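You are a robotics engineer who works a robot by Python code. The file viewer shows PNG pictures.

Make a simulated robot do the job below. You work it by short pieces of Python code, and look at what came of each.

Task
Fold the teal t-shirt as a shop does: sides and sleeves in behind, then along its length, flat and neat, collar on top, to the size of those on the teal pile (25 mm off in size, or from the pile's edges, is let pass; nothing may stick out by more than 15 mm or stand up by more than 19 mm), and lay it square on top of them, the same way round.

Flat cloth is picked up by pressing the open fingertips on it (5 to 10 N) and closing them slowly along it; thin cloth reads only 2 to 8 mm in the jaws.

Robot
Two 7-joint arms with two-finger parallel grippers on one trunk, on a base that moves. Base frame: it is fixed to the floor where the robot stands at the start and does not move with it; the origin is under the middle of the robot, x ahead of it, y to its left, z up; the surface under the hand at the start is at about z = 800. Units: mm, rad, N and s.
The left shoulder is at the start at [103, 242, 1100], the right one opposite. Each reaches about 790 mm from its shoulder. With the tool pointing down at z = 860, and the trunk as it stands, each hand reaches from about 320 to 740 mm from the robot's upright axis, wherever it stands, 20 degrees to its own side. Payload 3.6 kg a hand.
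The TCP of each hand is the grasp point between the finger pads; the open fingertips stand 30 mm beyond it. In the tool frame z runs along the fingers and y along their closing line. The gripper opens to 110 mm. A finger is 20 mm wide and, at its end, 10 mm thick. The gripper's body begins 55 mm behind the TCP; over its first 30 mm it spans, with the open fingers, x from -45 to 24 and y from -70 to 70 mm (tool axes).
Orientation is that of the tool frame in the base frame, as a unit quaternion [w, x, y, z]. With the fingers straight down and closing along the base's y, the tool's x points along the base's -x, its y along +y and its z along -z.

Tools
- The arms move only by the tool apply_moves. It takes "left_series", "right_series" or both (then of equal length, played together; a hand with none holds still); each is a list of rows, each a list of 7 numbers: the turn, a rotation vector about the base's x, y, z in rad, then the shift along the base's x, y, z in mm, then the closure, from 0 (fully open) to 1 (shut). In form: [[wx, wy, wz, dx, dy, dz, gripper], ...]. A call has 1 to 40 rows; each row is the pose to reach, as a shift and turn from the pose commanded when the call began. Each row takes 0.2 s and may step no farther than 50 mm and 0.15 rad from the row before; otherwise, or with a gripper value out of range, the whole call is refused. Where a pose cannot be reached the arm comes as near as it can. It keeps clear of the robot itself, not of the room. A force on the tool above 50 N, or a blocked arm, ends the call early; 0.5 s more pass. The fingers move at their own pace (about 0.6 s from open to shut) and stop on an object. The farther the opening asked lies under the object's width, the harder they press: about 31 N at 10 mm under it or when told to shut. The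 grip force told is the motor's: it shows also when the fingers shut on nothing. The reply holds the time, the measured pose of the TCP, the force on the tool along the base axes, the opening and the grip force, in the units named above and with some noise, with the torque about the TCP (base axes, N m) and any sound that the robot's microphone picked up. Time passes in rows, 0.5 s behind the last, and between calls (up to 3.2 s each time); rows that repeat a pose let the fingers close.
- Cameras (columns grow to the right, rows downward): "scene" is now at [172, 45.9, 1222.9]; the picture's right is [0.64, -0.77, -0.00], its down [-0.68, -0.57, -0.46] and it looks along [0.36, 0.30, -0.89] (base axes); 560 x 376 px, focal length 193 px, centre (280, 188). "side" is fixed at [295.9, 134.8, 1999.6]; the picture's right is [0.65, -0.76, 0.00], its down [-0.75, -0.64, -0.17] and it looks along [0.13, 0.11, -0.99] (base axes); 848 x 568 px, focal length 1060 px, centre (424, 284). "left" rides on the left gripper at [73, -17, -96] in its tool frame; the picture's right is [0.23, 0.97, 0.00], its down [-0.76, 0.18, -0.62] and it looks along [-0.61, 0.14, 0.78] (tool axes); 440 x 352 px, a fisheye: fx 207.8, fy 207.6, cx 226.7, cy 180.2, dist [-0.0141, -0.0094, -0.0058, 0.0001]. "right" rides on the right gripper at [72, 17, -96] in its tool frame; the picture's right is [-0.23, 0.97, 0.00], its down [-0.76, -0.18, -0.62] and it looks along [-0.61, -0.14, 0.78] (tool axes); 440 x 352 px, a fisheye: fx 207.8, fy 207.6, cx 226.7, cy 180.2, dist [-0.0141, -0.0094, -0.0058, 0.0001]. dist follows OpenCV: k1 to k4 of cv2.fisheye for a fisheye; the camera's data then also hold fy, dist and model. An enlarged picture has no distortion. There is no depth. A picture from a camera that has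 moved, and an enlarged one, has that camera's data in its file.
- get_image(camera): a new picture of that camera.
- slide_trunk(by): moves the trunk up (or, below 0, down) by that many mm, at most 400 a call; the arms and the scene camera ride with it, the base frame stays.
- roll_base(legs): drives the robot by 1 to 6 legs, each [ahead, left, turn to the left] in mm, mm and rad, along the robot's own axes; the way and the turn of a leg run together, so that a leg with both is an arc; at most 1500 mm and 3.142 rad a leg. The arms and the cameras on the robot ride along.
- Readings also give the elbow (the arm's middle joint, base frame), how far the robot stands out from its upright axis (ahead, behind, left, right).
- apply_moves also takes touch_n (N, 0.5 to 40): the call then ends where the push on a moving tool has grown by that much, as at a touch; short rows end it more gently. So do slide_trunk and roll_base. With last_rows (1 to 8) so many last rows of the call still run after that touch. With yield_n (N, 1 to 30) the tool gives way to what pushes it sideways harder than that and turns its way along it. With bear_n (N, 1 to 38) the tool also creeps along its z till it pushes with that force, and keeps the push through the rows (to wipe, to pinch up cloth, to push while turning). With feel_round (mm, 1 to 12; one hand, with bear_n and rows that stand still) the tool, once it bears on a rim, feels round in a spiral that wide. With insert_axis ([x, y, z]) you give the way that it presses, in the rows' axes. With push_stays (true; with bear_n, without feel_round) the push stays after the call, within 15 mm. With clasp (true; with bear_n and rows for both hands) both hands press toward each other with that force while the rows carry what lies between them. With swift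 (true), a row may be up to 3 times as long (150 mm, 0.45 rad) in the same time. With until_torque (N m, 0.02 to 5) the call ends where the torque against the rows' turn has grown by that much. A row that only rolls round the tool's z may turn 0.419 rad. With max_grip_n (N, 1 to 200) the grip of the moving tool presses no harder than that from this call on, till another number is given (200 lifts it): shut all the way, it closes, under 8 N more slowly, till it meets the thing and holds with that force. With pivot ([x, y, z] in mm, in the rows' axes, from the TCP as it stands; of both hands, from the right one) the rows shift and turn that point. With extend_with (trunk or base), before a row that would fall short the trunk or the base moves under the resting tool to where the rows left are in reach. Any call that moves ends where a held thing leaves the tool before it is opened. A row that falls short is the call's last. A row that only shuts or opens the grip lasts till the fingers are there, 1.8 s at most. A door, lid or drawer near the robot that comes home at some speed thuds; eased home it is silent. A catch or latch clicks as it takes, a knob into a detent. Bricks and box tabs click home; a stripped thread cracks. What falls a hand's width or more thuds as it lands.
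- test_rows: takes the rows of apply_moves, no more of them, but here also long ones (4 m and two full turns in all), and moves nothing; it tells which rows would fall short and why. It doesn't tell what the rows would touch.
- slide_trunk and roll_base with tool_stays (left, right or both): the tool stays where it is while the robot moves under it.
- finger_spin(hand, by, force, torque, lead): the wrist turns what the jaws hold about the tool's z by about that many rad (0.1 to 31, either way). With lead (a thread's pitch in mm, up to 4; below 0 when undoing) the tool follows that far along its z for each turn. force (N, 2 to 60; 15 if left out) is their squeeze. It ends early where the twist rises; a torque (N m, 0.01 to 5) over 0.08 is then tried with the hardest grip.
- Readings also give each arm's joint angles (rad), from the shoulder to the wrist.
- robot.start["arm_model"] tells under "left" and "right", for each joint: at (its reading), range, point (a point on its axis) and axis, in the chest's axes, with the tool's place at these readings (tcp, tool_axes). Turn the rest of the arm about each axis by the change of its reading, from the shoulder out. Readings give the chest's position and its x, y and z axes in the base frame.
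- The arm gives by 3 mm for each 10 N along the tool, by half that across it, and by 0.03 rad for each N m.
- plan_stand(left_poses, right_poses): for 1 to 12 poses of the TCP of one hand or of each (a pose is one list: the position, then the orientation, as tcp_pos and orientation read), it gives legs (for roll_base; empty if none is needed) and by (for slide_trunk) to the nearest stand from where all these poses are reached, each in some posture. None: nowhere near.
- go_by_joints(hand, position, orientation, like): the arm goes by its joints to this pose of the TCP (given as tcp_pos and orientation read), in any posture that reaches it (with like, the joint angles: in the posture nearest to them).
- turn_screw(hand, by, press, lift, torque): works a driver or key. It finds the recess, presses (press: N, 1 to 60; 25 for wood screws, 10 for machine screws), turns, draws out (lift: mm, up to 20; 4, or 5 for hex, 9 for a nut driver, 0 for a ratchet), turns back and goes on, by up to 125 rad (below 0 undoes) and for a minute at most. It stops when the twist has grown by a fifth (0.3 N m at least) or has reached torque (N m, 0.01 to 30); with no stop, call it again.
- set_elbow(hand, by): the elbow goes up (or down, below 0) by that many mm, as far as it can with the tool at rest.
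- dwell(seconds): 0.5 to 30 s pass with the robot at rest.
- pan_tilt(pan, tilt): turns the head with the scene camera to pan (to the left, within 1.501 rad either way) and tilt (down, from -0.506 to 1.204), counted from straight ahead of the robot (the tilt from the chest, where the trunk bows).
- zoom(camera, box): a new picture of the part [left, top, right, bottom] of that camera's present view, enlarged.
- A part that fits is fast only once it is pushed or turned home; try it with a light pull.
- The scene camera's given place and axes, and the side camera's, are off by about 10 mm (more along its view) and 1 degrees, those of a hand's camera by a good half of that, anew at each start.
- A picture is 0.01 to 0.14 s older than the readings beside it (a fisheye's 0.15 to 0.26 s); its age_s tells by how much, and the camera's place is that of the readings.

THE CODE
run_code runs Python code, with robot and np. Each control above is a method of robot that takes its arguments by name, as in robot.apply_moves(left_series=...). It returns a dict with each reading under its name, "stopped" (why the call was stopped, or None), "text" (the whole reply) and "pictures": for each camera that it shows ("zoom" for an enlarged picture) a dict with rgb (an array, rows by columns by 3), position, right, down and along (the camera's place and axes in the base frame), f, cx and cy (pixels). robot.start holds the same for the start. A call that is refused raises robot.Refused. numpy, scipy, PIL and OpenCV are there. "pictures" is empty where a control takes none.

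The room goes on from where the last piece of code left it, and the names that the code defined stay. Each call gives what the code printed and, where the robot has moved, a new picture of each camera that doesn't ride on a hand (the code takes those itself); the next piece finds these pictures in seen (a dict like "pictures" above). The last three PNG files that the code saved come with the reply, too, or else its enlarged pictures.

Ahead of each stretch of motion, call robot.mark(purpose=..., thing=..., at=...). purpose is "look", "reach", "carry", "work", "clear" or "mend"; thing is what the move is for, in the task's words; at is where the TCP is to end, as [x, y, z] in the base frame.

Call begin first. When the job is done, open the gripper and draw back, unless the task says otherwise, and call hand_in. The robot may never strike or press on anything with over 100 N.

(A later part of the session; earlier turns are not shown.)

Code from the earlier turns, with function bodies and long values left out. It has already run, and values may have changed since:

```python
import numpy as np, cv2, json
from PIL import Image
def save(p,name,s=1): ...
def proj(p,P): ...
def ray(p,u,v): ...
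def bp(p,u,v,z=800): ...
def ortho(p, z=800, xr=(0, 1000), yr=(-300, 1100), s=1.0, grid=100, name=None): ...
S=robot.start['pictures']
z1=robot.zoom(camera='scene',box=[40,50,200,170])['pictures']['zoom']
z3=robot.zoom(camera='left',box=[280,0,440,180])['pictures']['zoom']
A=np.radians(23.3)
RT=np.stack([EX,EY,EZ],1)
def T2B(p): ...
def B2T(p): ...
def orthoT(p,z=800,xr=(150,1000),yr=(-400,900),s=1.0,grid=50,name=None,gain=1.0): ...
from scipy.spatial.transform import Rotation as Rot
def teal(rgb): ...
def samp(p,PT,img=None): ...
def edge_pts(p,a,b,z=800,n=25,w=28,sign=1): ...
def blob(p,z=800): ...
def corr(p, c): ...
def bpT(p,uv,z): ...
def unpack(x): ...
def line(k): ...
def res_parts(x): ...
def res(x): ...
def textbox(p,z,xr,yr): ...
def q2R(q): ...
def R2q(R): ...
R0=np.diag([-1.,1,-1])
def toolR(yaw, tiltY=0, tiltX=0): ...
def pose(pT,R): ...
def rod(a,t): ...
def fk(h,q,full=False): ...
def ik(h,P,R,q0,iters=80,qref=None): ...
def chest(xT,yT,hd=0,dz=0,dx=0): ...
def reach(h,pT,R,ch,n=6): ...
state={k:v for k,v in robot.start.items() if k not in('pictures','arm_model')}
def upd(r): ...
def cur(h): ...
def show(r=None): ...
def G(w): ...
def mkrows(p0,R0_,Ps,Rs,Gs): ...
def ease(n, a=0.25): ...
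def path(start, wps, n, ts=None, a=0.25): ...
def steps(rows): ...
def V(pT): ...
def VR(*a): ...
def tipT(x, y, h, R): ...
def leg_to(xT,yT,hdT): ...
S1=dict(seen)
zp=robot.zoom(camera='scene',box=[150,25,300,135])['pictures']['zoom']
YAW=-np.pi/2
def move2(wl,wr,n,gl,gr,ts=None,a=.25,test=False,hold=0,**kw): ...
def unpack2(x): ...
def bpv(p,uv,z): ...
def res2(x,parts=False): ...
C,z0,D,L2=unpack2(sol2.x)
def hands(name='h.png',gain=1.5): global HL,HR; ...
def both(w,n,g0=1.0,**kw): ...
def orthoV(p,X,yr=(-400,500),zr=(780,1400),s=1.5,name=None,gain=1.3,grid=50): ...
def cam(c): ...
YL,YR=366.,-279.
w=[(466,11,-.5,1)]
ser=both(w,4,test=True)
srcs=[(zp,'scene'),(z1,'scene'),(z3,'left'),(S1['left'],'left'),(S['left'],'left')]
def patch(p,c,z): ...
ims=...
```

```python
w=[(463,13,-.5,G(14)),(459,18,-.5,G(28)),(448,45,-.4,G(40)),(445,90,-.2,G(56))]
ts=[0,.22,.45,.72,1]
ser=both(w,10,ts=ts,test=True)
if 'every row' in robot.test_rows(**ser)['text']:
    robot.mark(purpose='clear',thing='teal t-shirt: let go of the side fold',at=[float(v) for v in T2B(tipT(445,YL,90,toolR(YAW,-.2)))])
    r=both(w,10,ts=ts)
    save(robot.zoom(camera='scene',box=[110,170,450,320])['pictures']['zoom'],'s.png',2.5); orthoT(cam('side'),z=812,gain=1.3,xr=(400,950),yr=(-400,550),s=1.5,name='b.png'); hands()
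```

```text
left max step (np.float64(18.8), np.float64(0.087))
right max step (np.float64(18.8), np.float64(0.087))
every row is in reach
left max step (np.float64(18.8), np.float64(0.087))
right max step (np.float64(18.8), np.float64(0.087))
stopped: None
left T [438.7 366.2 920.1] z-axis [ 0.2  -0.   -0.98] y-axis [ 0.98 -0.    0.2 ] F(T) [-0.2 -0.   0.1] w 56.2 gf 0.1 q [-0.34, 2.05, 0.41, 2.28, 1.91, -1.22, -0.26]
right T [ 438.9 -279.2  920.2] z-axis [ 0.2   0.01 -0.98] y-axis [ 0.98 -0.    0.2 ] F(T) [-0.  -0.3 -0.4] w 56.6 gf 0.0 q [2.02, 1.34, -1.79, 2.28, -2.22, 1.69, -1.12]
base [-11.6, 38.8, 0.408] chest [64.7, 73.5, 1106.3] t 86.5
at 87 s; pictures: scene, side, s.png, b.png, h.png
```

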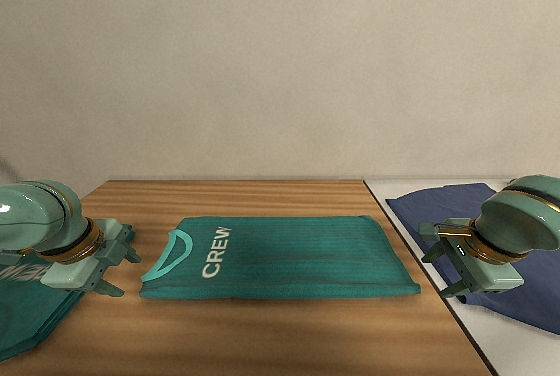

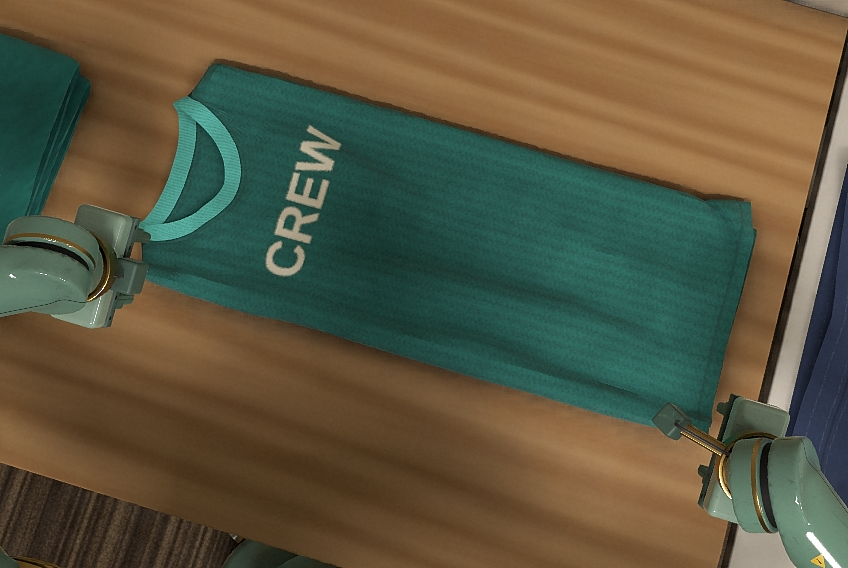

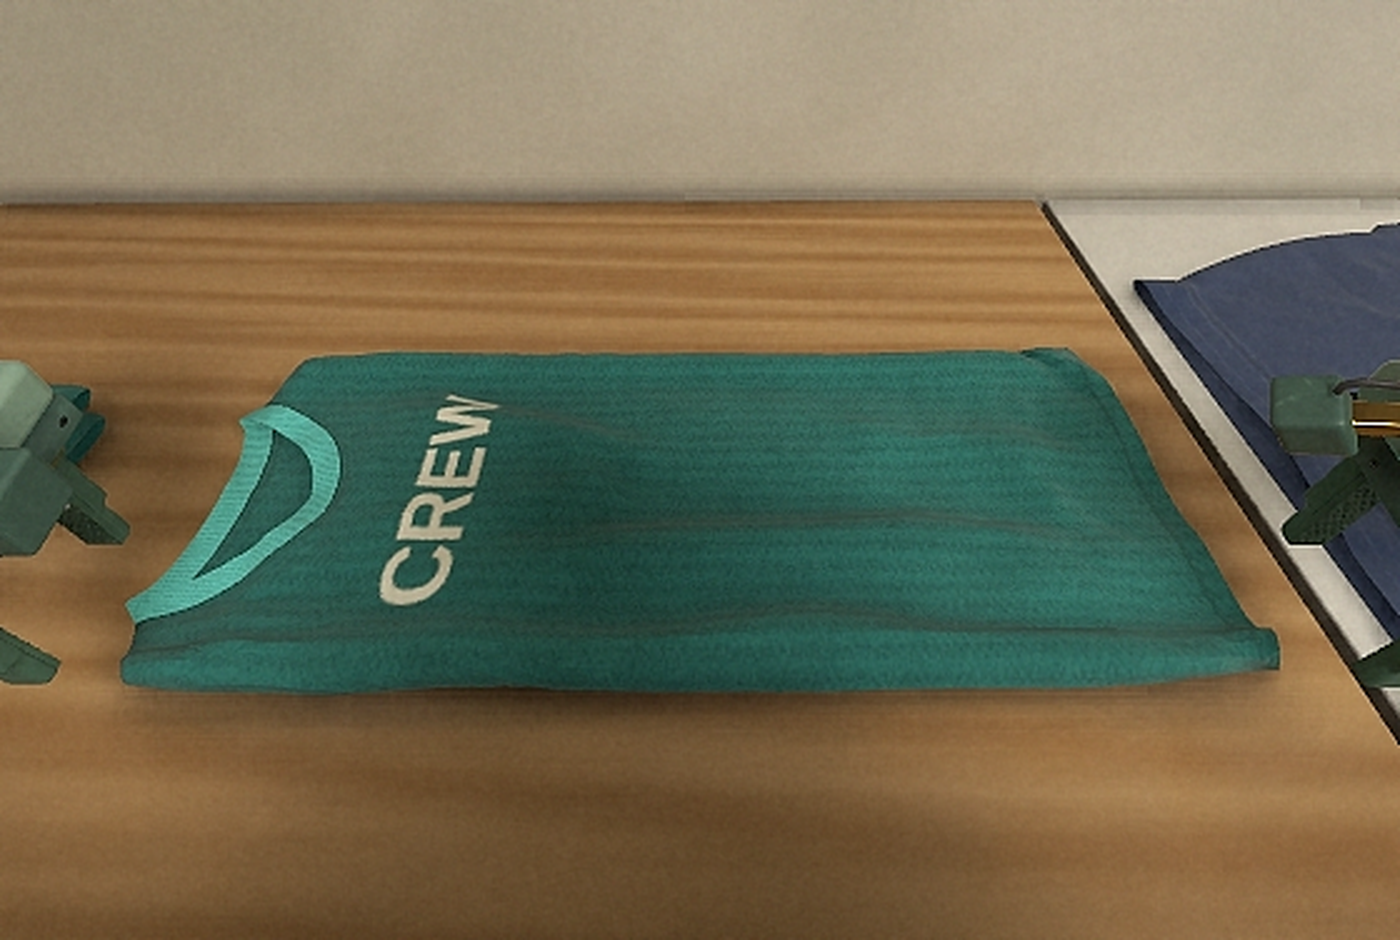

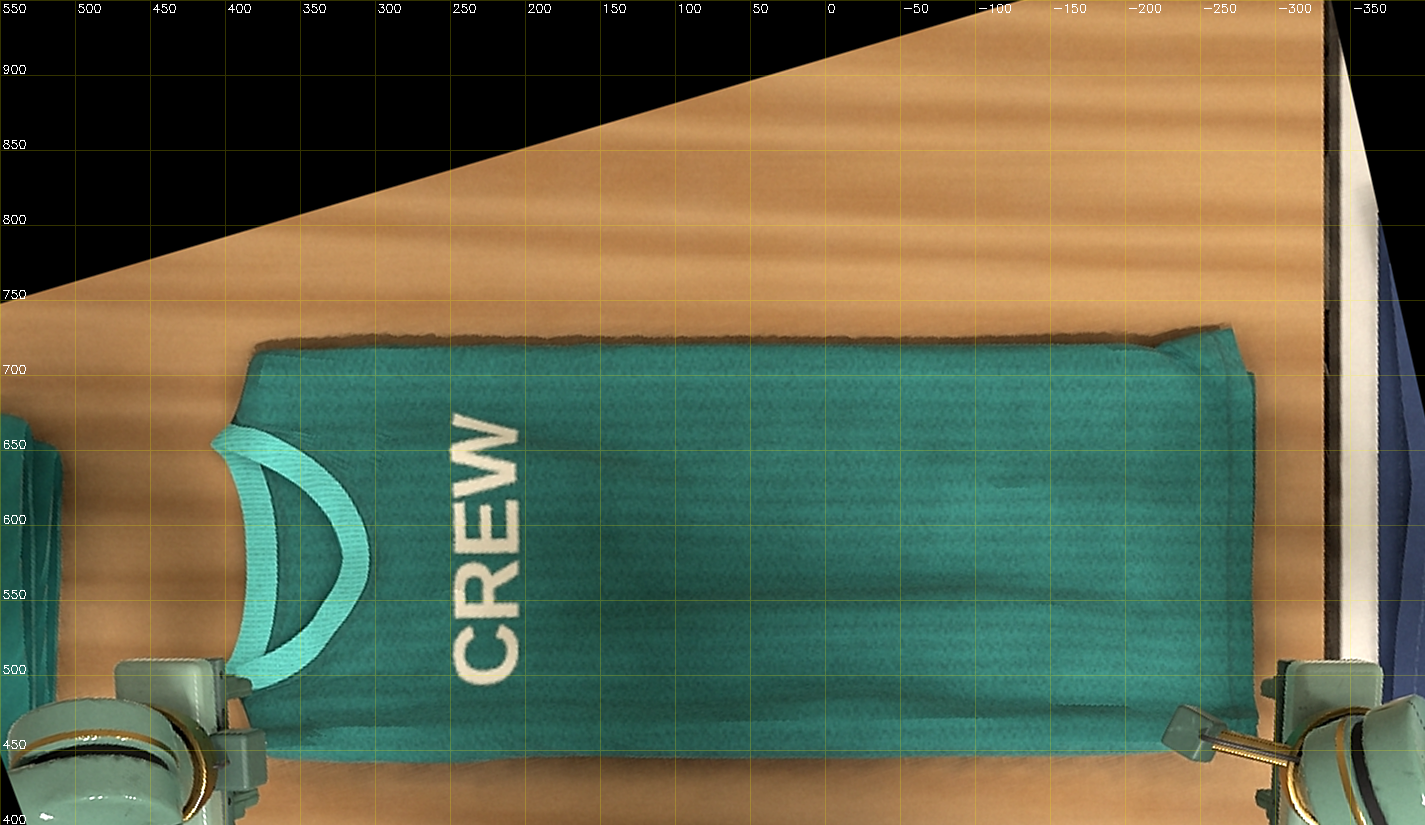

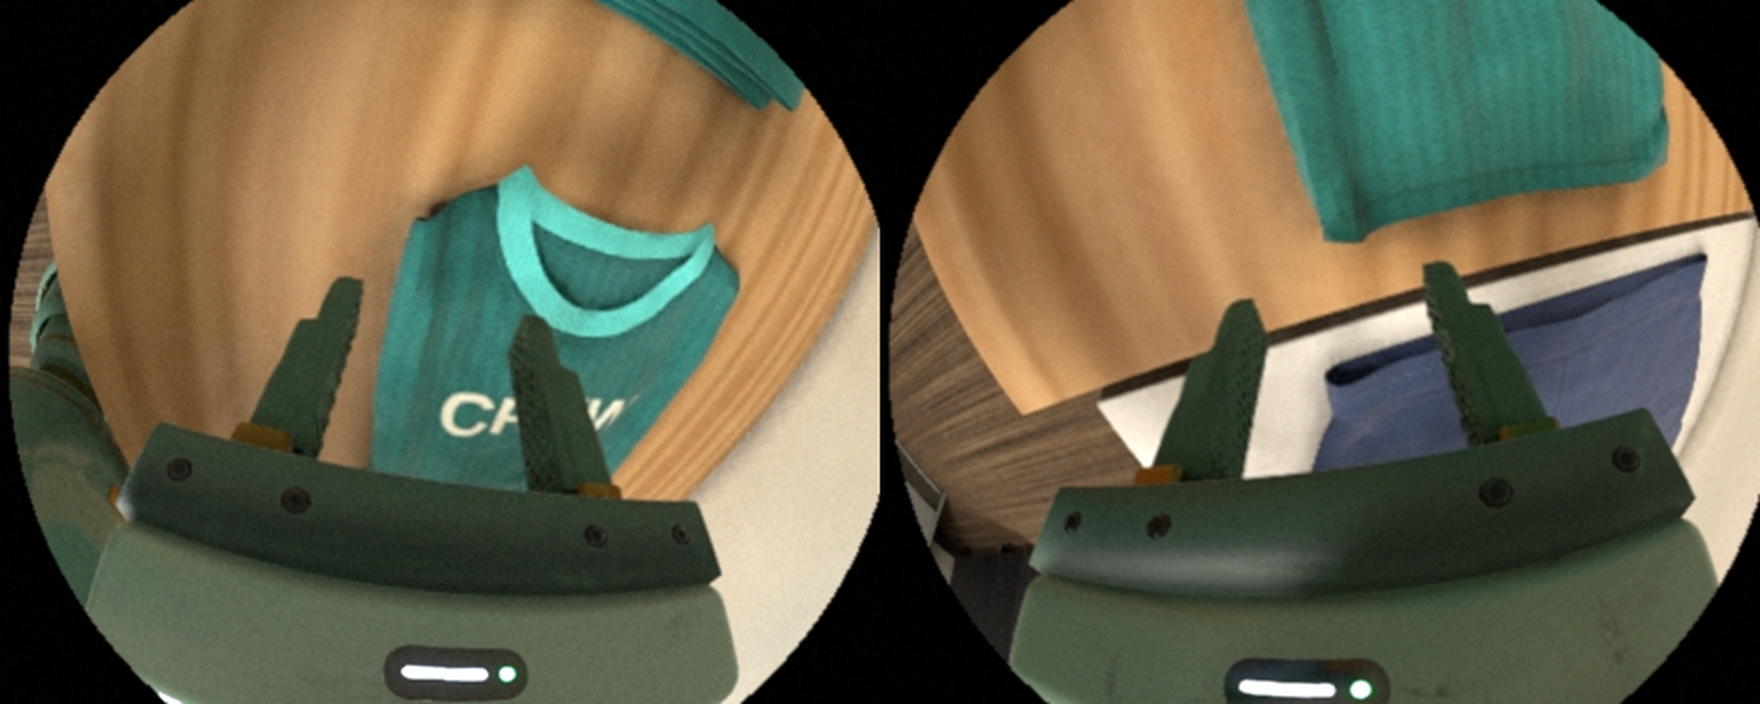

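```python
ZA=corr(robot.zoom(camera='scene',box=[340,205,440,305])['pictures']['zoom'],C['scene']); save(ZA,'a.png',2.5)
ZB=corr(robot.zoom(camera='right',box=[170,30,420,150])['pictures']['zoom'],C['right']); save(ZB,'b.png',2.5)
ZC=corr(robot.zoom(camera='left',box=[180,60,390,200])['pictures']['zoom'],C['left']); save(ZC,'c.png',2.5)
```

```text
at 87 s; pictures: a.png, b.png, c.png
```

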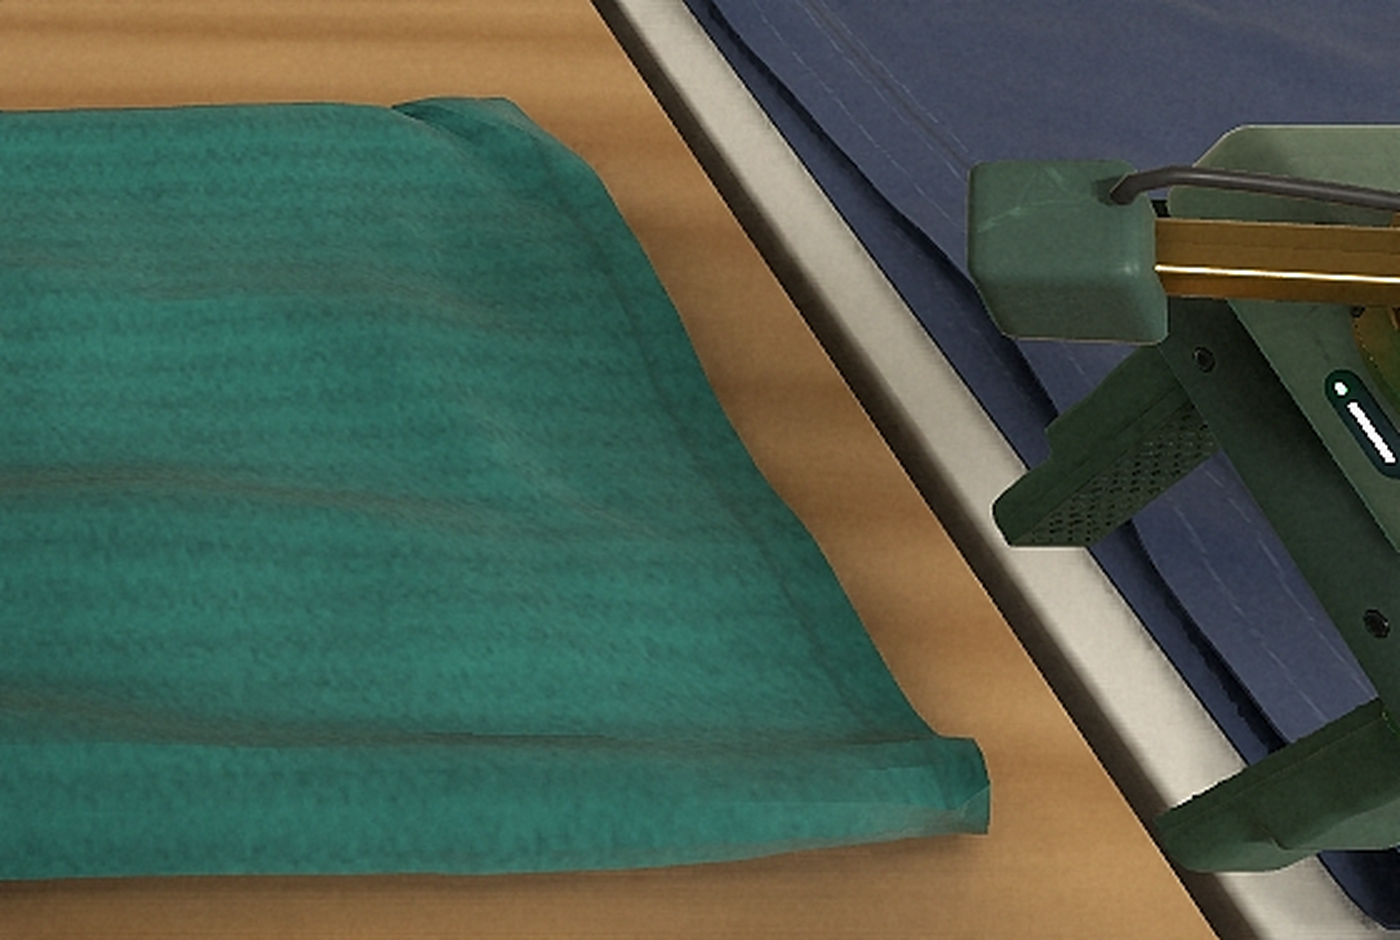

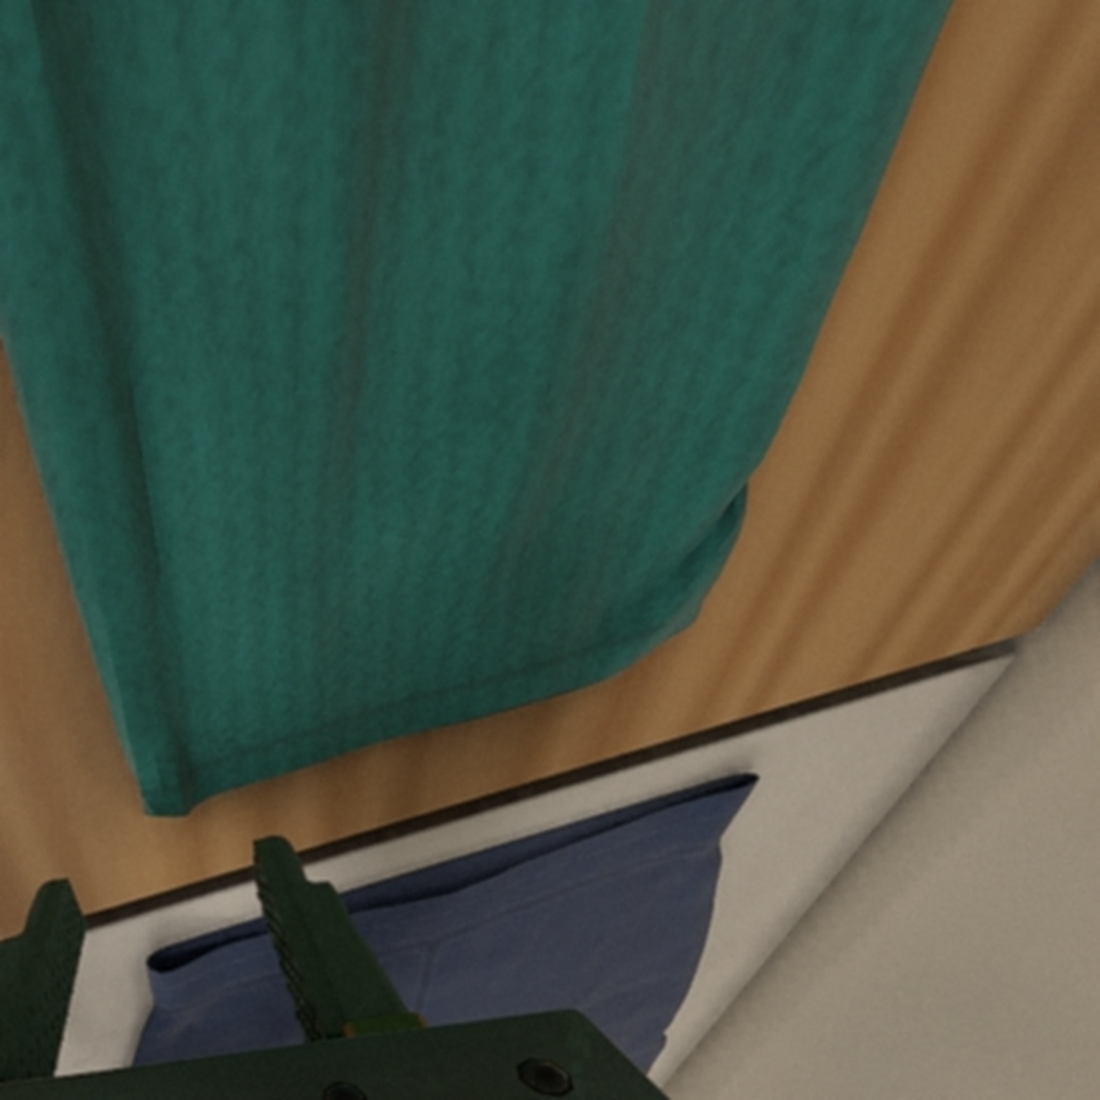

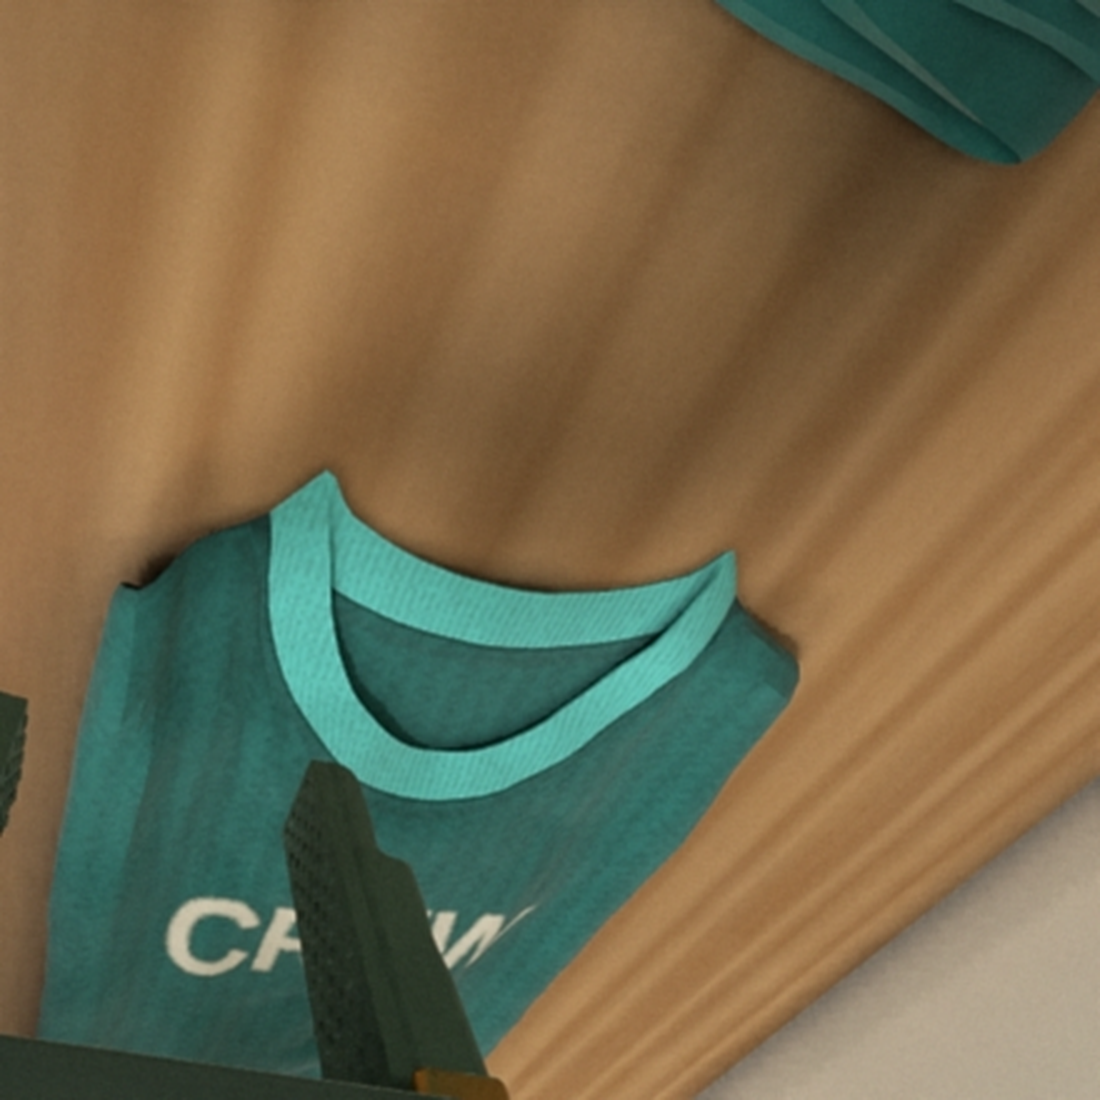

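```python
def onY(p,u,v,Y):
    o=B2T(p['position']); d=B2T(ray(p,u,v)); return np.round(o+d*(Y-o[1])/d[1],1)
def tri(obs):
    M=np.zeros((3,3));b=np.zeros(3)
    for p,u,v in obs:
        d=ray(p,u,v); Pm=np.eye(3)-np.outer(d,d); M+=Pm; b+=Pm@p['position']
    X=np.linalg.solve(M,b); return np.round(B2T(X),1),round(max(np.linalg.norm(np.cross(X-p['position'],ray(p,u,v))) for p,u,v in obs),1)
for uv in((975,740),(989,785),(988,833),(935,735),(760,470),(600,175)): print(uv,onY(ZA,uv[0]/2.5,uv[1]/2.5,-286))
print('kink',onY(ZA,510/2.5,99/2.5,-268),tri([(ZA,510/2.5,99/2.5),(ZB,697/2.5,622/2.5)]))
print('roll top',tri([(ZA,975/2.5,740/2.5),(ZB,187/2.5,815/2.5)]),tri([(ZA,989/2.5,790/2.5),(ZB,146/2.5,813/2.5)]))
```

```text
(975, 740) [ 470.7 -286.   821.3]
(989, 785) [ 461.8 -286.   816.6]
(988, 833) [ 455.3 -286.   806.2]
(935, 735) [ 479.6 -286.   808.2]
(760, 470) [ 567.  -286.   801.4]
(600, 175) [ 686.2 -286.   808.6]
kink [ 724.2 -268.   810.7] (array([ 736.2, -275.3,  799.9]), np.float64(0.0))
roll top (array([ 468.9, -285. ,  823.8]), np.float64(0.8)) (array([ 450.8, -274.6,  833.2]), np.float64(1.5))
at 87 s; pictures: none, as the robot has not moved
```

```python
a=Image.fromarray(np.clip(S1['scene']['rgb'][30:230,0:220]*1.5,0,255).astype(np.uint8)).resize((1100,1000),Image.LANCZOS); a.save('a.png')
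b=Image.fromarray(np.clip(S1['left']['rgb'][0:200,260:440]*1.3,0,255).astype(np.uint8)).resize((900,1000),Image.LANCZOS); b.save('b.png')
```

```text
at 87 s; pictures: a.png, b.png
```

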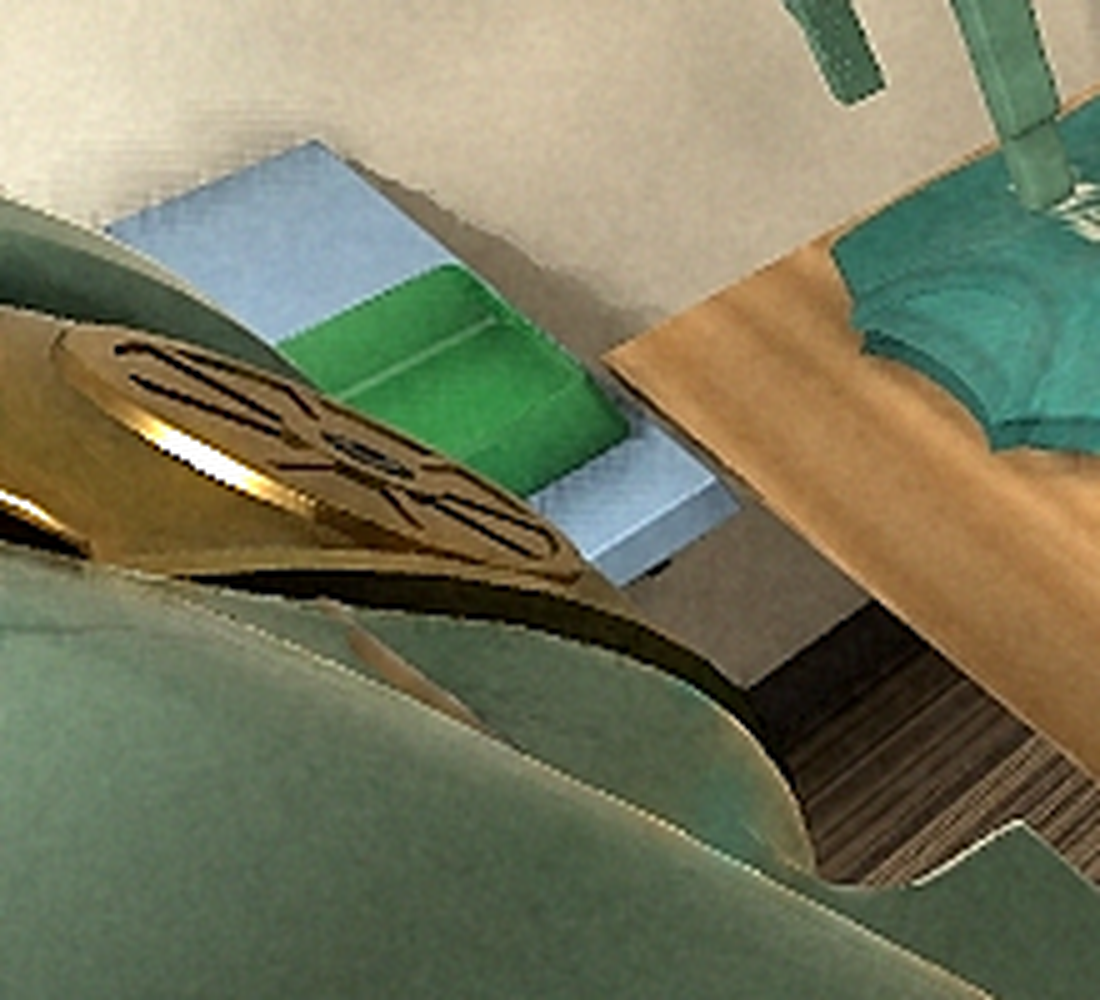

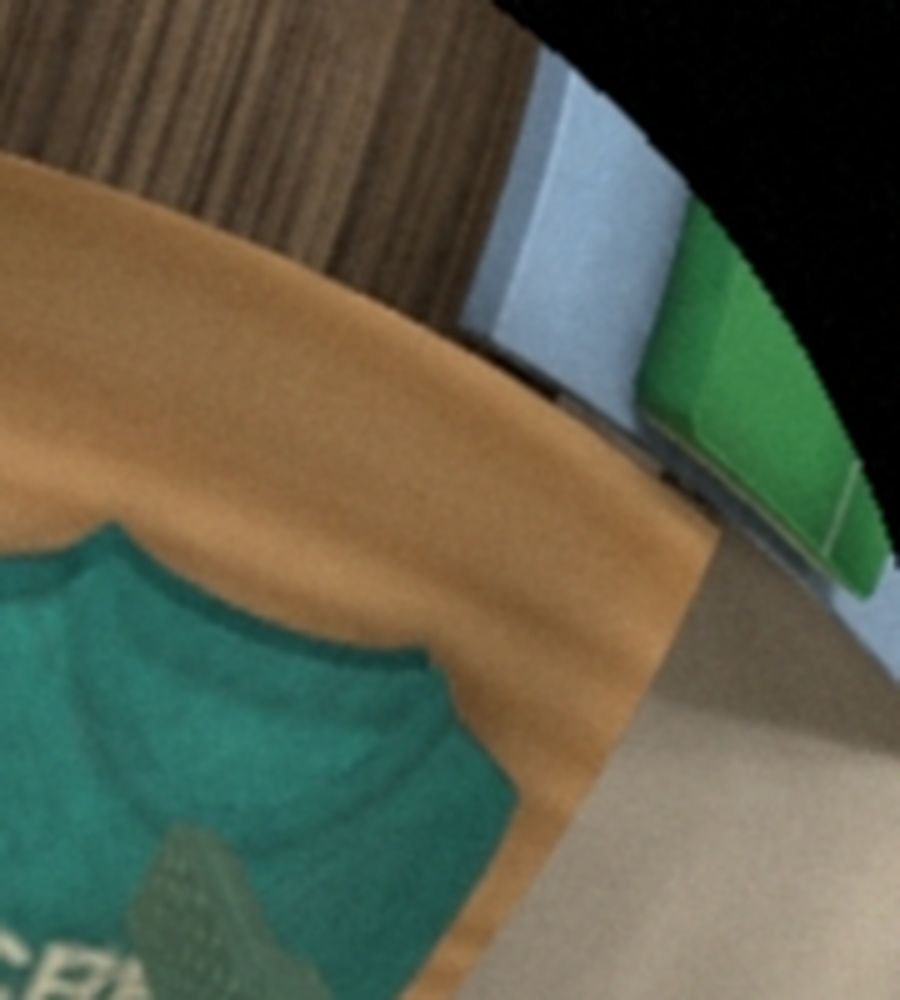

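```python
ps=corr(S1['scene'],C['scene']); pl=corr(S1['left'],C['left'])
print('top corner',tri([(ps,718/5,30+478/5),(pl,260+494/5,338/5)]))
print('low corner',tri([(ps,740/5,30+510/5),(pl,260+460/5,325/5)]))
print('box corner',tri([(ps,632/5,30+432/5),(pl,260+637/5,395/5)]),tri([(ps,458/5,30+264/5),(pl,260+868/5,598/5)]))
print('table corner',tri([(ps,605/5,30+358/5),(pl,260+720/5,530/5)]))
print('floor line',B2T(bp(ps,800/5,30+760/5,0)),B2T(bp(ps,930/5,30+650/5,0)))
print('leg',[B2T(bp(ps,655/5,30+570/5,z)).round() for z in(400,500,600)])
```

```text
top corner (array([191.7, 709.9, 790.4]), np.float64(0.6))
low corner (array([190.3, 711.5, 762.9]), np.float64(0.1))
box corner (array([177.4, 787. , 793.3]), np.float64(1.6)) (array([180.3, 958.6, 835.9]), np.float64(2.7))
table corner (array([204.6, 878.4, 787.7]), np.float64(1.5))
floor line [  89.99633888 1228.11135947    0.        ] [ 337.29355932 1243.9712504     0.        ]
leg [array([ 136., 1195.,  400.]), array([ 134., 1060.,  500.]), array([131., 926., 600.])]
at 87 s; pictures: none, as the robot has not moved
```

```python
ims=[orthoT(corr(p,C[c]),z=824,xr=(280,730),yr=(450,850),s=1.5,gain=1.4,grid=25) for p,c in ((zp,'scene'),(S1['side'],'side'),(S1['left'],'left'))]
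Image.fromarray(np.hstack(ims)).save('b.png')
def apply_legs(legs):
    x,y,hd=state['robot x, y, heading']
    for a,l,th in legs:
        Vm=np.eye(2) if abs(th)<1e-4 else np.array([[np.sin(th),-(1-np.cos(th))],[1-np.cos(th),np.sin(th)]])/th
        d=np.array([[np.cos(hd),-np.sin(hd)],[np.sin(hd),np.cos(hd)]])@Vm@[a,l]; x+=d[0];y+=d[1];hd+=th
    return np.round(B2T([x,y,0])[:2]),round(hd-A,2)
PY=662
def pp(x,h,t,dy,yaw=YAW,lean=0): R=toolR(yaw,t,lean); return pose(tipT(x,PY+dy,h+24,R),R)
for name,w in (('end0',[(655,10,0)]),('end.3',[(655,10,.3)]),('end-.3',[(655,10,-.3)]),('start',[(330,310,-.3)]),('both',[(655,10,0),(360,290,-.2)]),('rev',[(680,340,-.9),(340,10,-.4)])):
    r=robot.plan_stand(left_poses=[pp(*a,116) for a in w],right_poses=[pp(*a,-116) for a in w])
    print(name,r['legs'],r['by'],apply_legs(r['legs']) if r['legs'] is not None else None)
save(robot.zoom(camera='left',box=[0,80,130,300])['pictures']['zoom'],'c.png',2)
```

```text
end0 [[375.0, 975.0, 0.0], [0.0, 0.0, -0.262]] 0.0 (array([ 378., 1016.]), np.float64(-0.26))
end.3 [[450.0, 975.0, 0.0], [0.0, 0.0, -0.262]] 0.0 (array([ 453., 1016.]), np.float64(-0.26))
end-.3 [[75.0, 525.0, 0.0]] 100.0 (array([ 79., 565.]), np.float64(0.0))
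start [[0.0, 375.0, 0.0]] 0.0 (array([  4., 415.]), np.float64(0.0))
both [[375.0, 975.0, 0.0], [0.0, 0.0, -1.047]] 100.0 (array([ 378., 1016.]), np.float64(-1.05))
rev [[75.0, 375.0, 0.0], [0.0, 0.0, 0.262]] 200.0 (array([ 79., 415.]), np.float64(0.26))
at 87 s; pictures: scene, side, b.png, c.png
```

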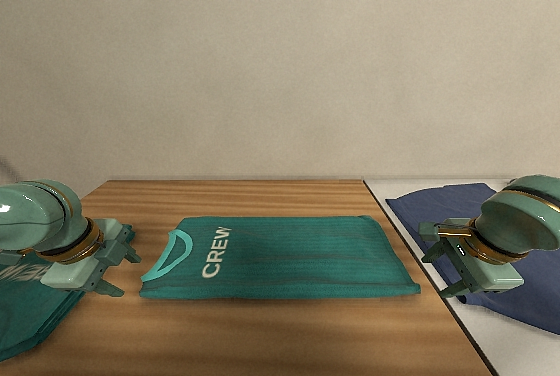

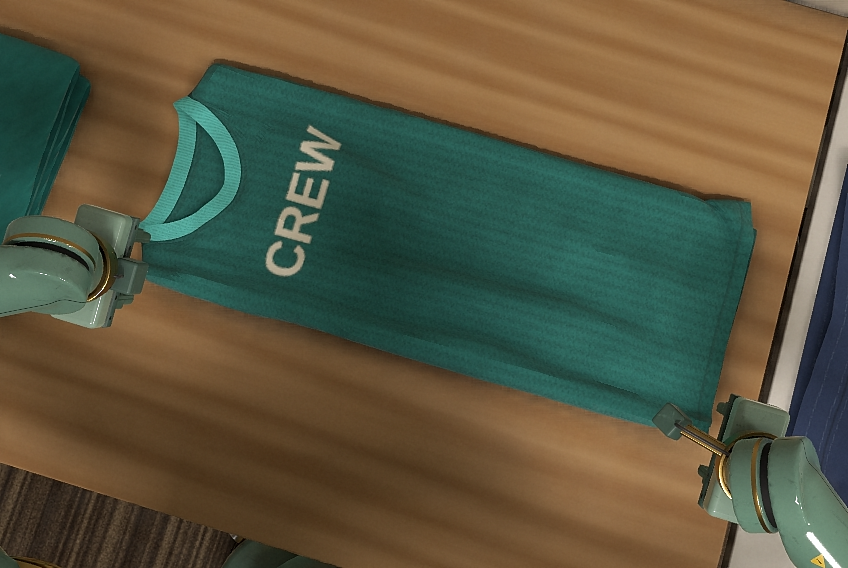

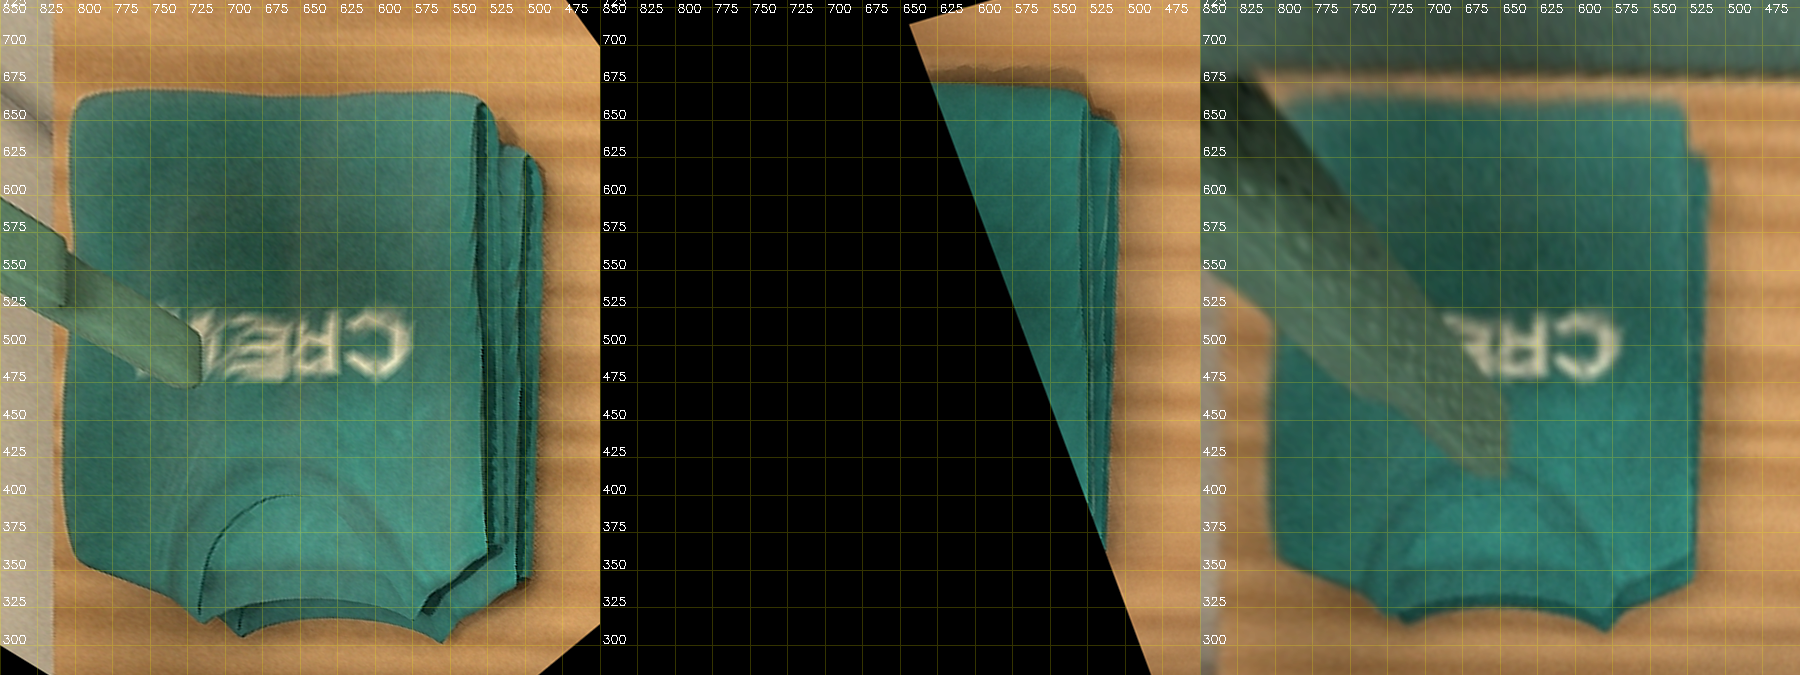

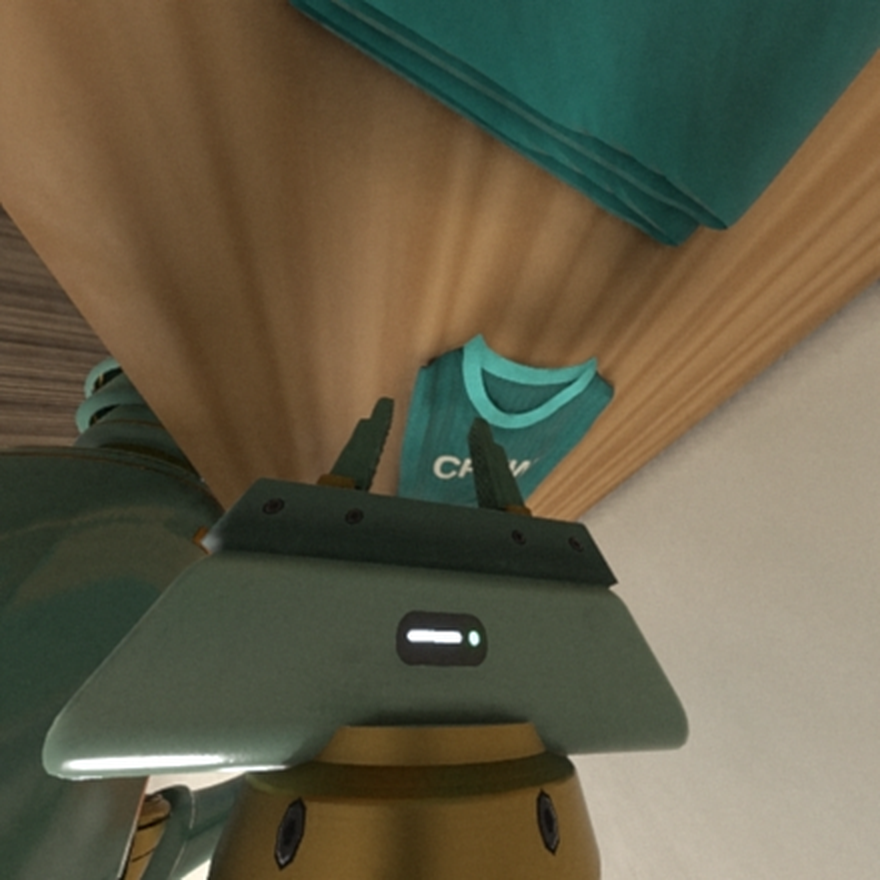

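```python
for dx,dy in((0,0),(0,75),(0,150),(0,225),(150,0),(225,0),(300,0),(150,75),(225,75),(300,75),(150,150),(225,150),(300,150)):
    R=toolR(YAW,-.3); Lp=[pose(tipT(330+dx,PY+116+dy,334,R),R)]; Rp=[pose(tipT(330+dx,PY-116+dy,334,R),R)]
    r=robot.plan_stand(left_poses=Lp,right_poses=Rp); print(dx,dy,r['by'],apply_legs(r['legs']) if r['legs'] is not None else None)
```

```text
0 0 0.0 (array([  4., 415.]), np.float64(0.0))
0 75 0.0 (array([  4., 490.]), np.float64(0.0))
0 150 0.0 (array([  4., 565.]), np.float64(0.0))
0 225 100.0 (array([  4., 565.]), np.float64(0.26))
150 0 100.0 (array([ 79., 415.]), np.float64(0.0))
225 0 100.0 (array([ 79., 490.]), np.float64(0.0))
300 0 100.0 (array([ 79., 565.]), np.float64(0.0))
150 75 100.0 (array([ 79., 490.]), np.float64(0.0))
225 75 100.0 (array([ 79., 565.]), np.float64(0.0))
300 75 100.0 (array([ 79., 565.]), np.float64(0.26))
150 150 100.0 (array([ 79., 565.]), np.float64(0.0))
225 150 100.0 (array([ 79., 565.]), np.float64(0.26))
300 150 100.0 (array([ 378., 1016.]), np.float64(-0.26))
at 87 s; pictures: scene, side
```

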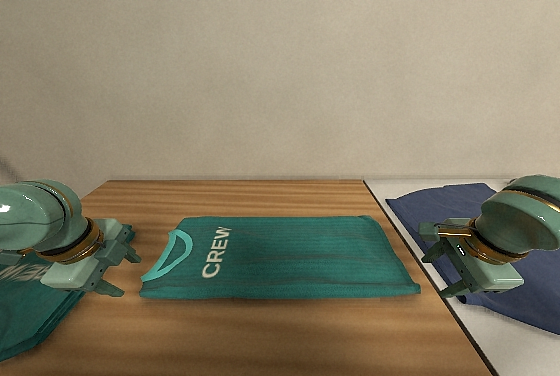

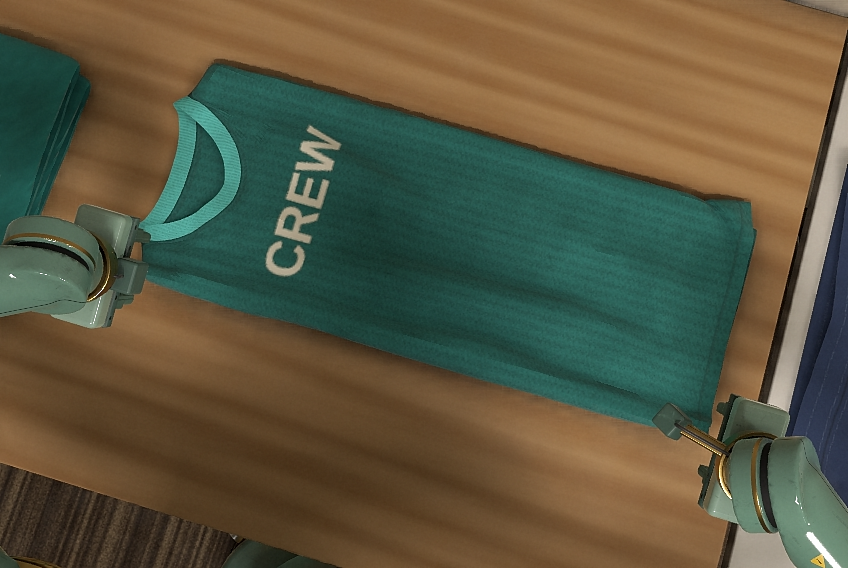

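```python
def Rz(a): return Rot.from_rotvec([0,0,a]).as_matrix()
def virt(stand,pT,R):
    x,y,hd=state['robot x, y, heading']; Rp=RT@Rz(stand[2]); op=T2B([stand[0],stand[1],0]); Rn=Rz(hd); on=np.array([x,y,0])
    return on+Rn@Rp.T@(T2B(pT)-op), Rn@Rp.T@R
HS=116.
def bar(cx,cy,h,ang,tilt,z0_=None):
    # ang: 0 = ridge along X' (left hand far), pi/2 = ridge along Y' ; tilt about the ridge (negative: fingers point to the hem side)
    R=RT@Rz(ang)@Rot.from_rotvec([tilt,0,0]).as_matrix()@Rz(-np.pi)@R0
    d=np.array([np.cos(ang),np.sin(ang)])*HS
    return (tipT(cx+d[0],cy+d[1],h,R),R),(tipT(cx-d[0],cy-d[1],h,R),R)
print(np.round(RT.T@bar(0,0,0,np.pi/2,-.5)[0][1],2), np.round(RT.T@toolR(YAW,-.5),2))
def vtest(seq):
    ser={}
    for i,h in enumerate(('left','right')):
        p0,R0h=cur(h); PR=[virt(st_,*bar(*b)[i]) for st_,b in seq]
        ser[h+'_series']=mkrows(p0,R0h,[a for a,b in PR],[b for a,b in PR],[.5]*len(PR))
    return robot.test_rows(**ser)['text']
SA=(-5,130,-.5); SB0=(-125,550,.1); SB=(4,550,.1)
seqA=[(SA,(582,47,70,0,0)),(SA,(582,47,0,0,0)),(SA,(570,47,150,0,-.15)),(SA,(530,47,300,0.1,-.3)),(SA,(490,47,390,.3,-.4))]
print(vtest(seqA))
seqB=[(SB0,(255,665,390,np.pi/2,-.3)),(SB0,(300,665,314,np.pi/2,-.25)),(SB0,(355,665,302,np.pi/2,-.2)),(SB0,(480,665,174,np.pi/2,-.1)),(SB,(480,665,174,np.pi/2,-.1)),(SB,(590,665,69,np.pi/2,0.05)),(SB,(650,665,38,np.pi/2,0.12)),(SB,(660,665,80,np.pi/2,0))]
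print(vtest(seqA+seqB))
```

```text
[[ 0.    0.88  0.48]
 [ 1.   -0.   -0.  ]
 [-0.    0.48 -0.88]] [[-0.    0.88  0.48]
 [ 1.    0.    0.  ]
 [-0.    0.48 -0.88]]
left hand would fall short: row 1, 2, 3 (row 1: joint 1, 2 at its end (1 is at the shoulder); short by 19.0 mm and 0.087 rad; another posture of the arm reaches the last pose; with extend_with the robot looks for a place from which the rows are in reach)
left hand would fall short: row 1, 2, 3, 6, 9, 11, 12, 13 (row 1: joint 1, 2 at its end (1 is at the shoulder); short by 19.0 mm and 0.087 rad; another posture of the arm reaches the last pose; with extend_with the robot looks for a place from which the rows are in reach)
at 87 s; pictures: scene, side
```

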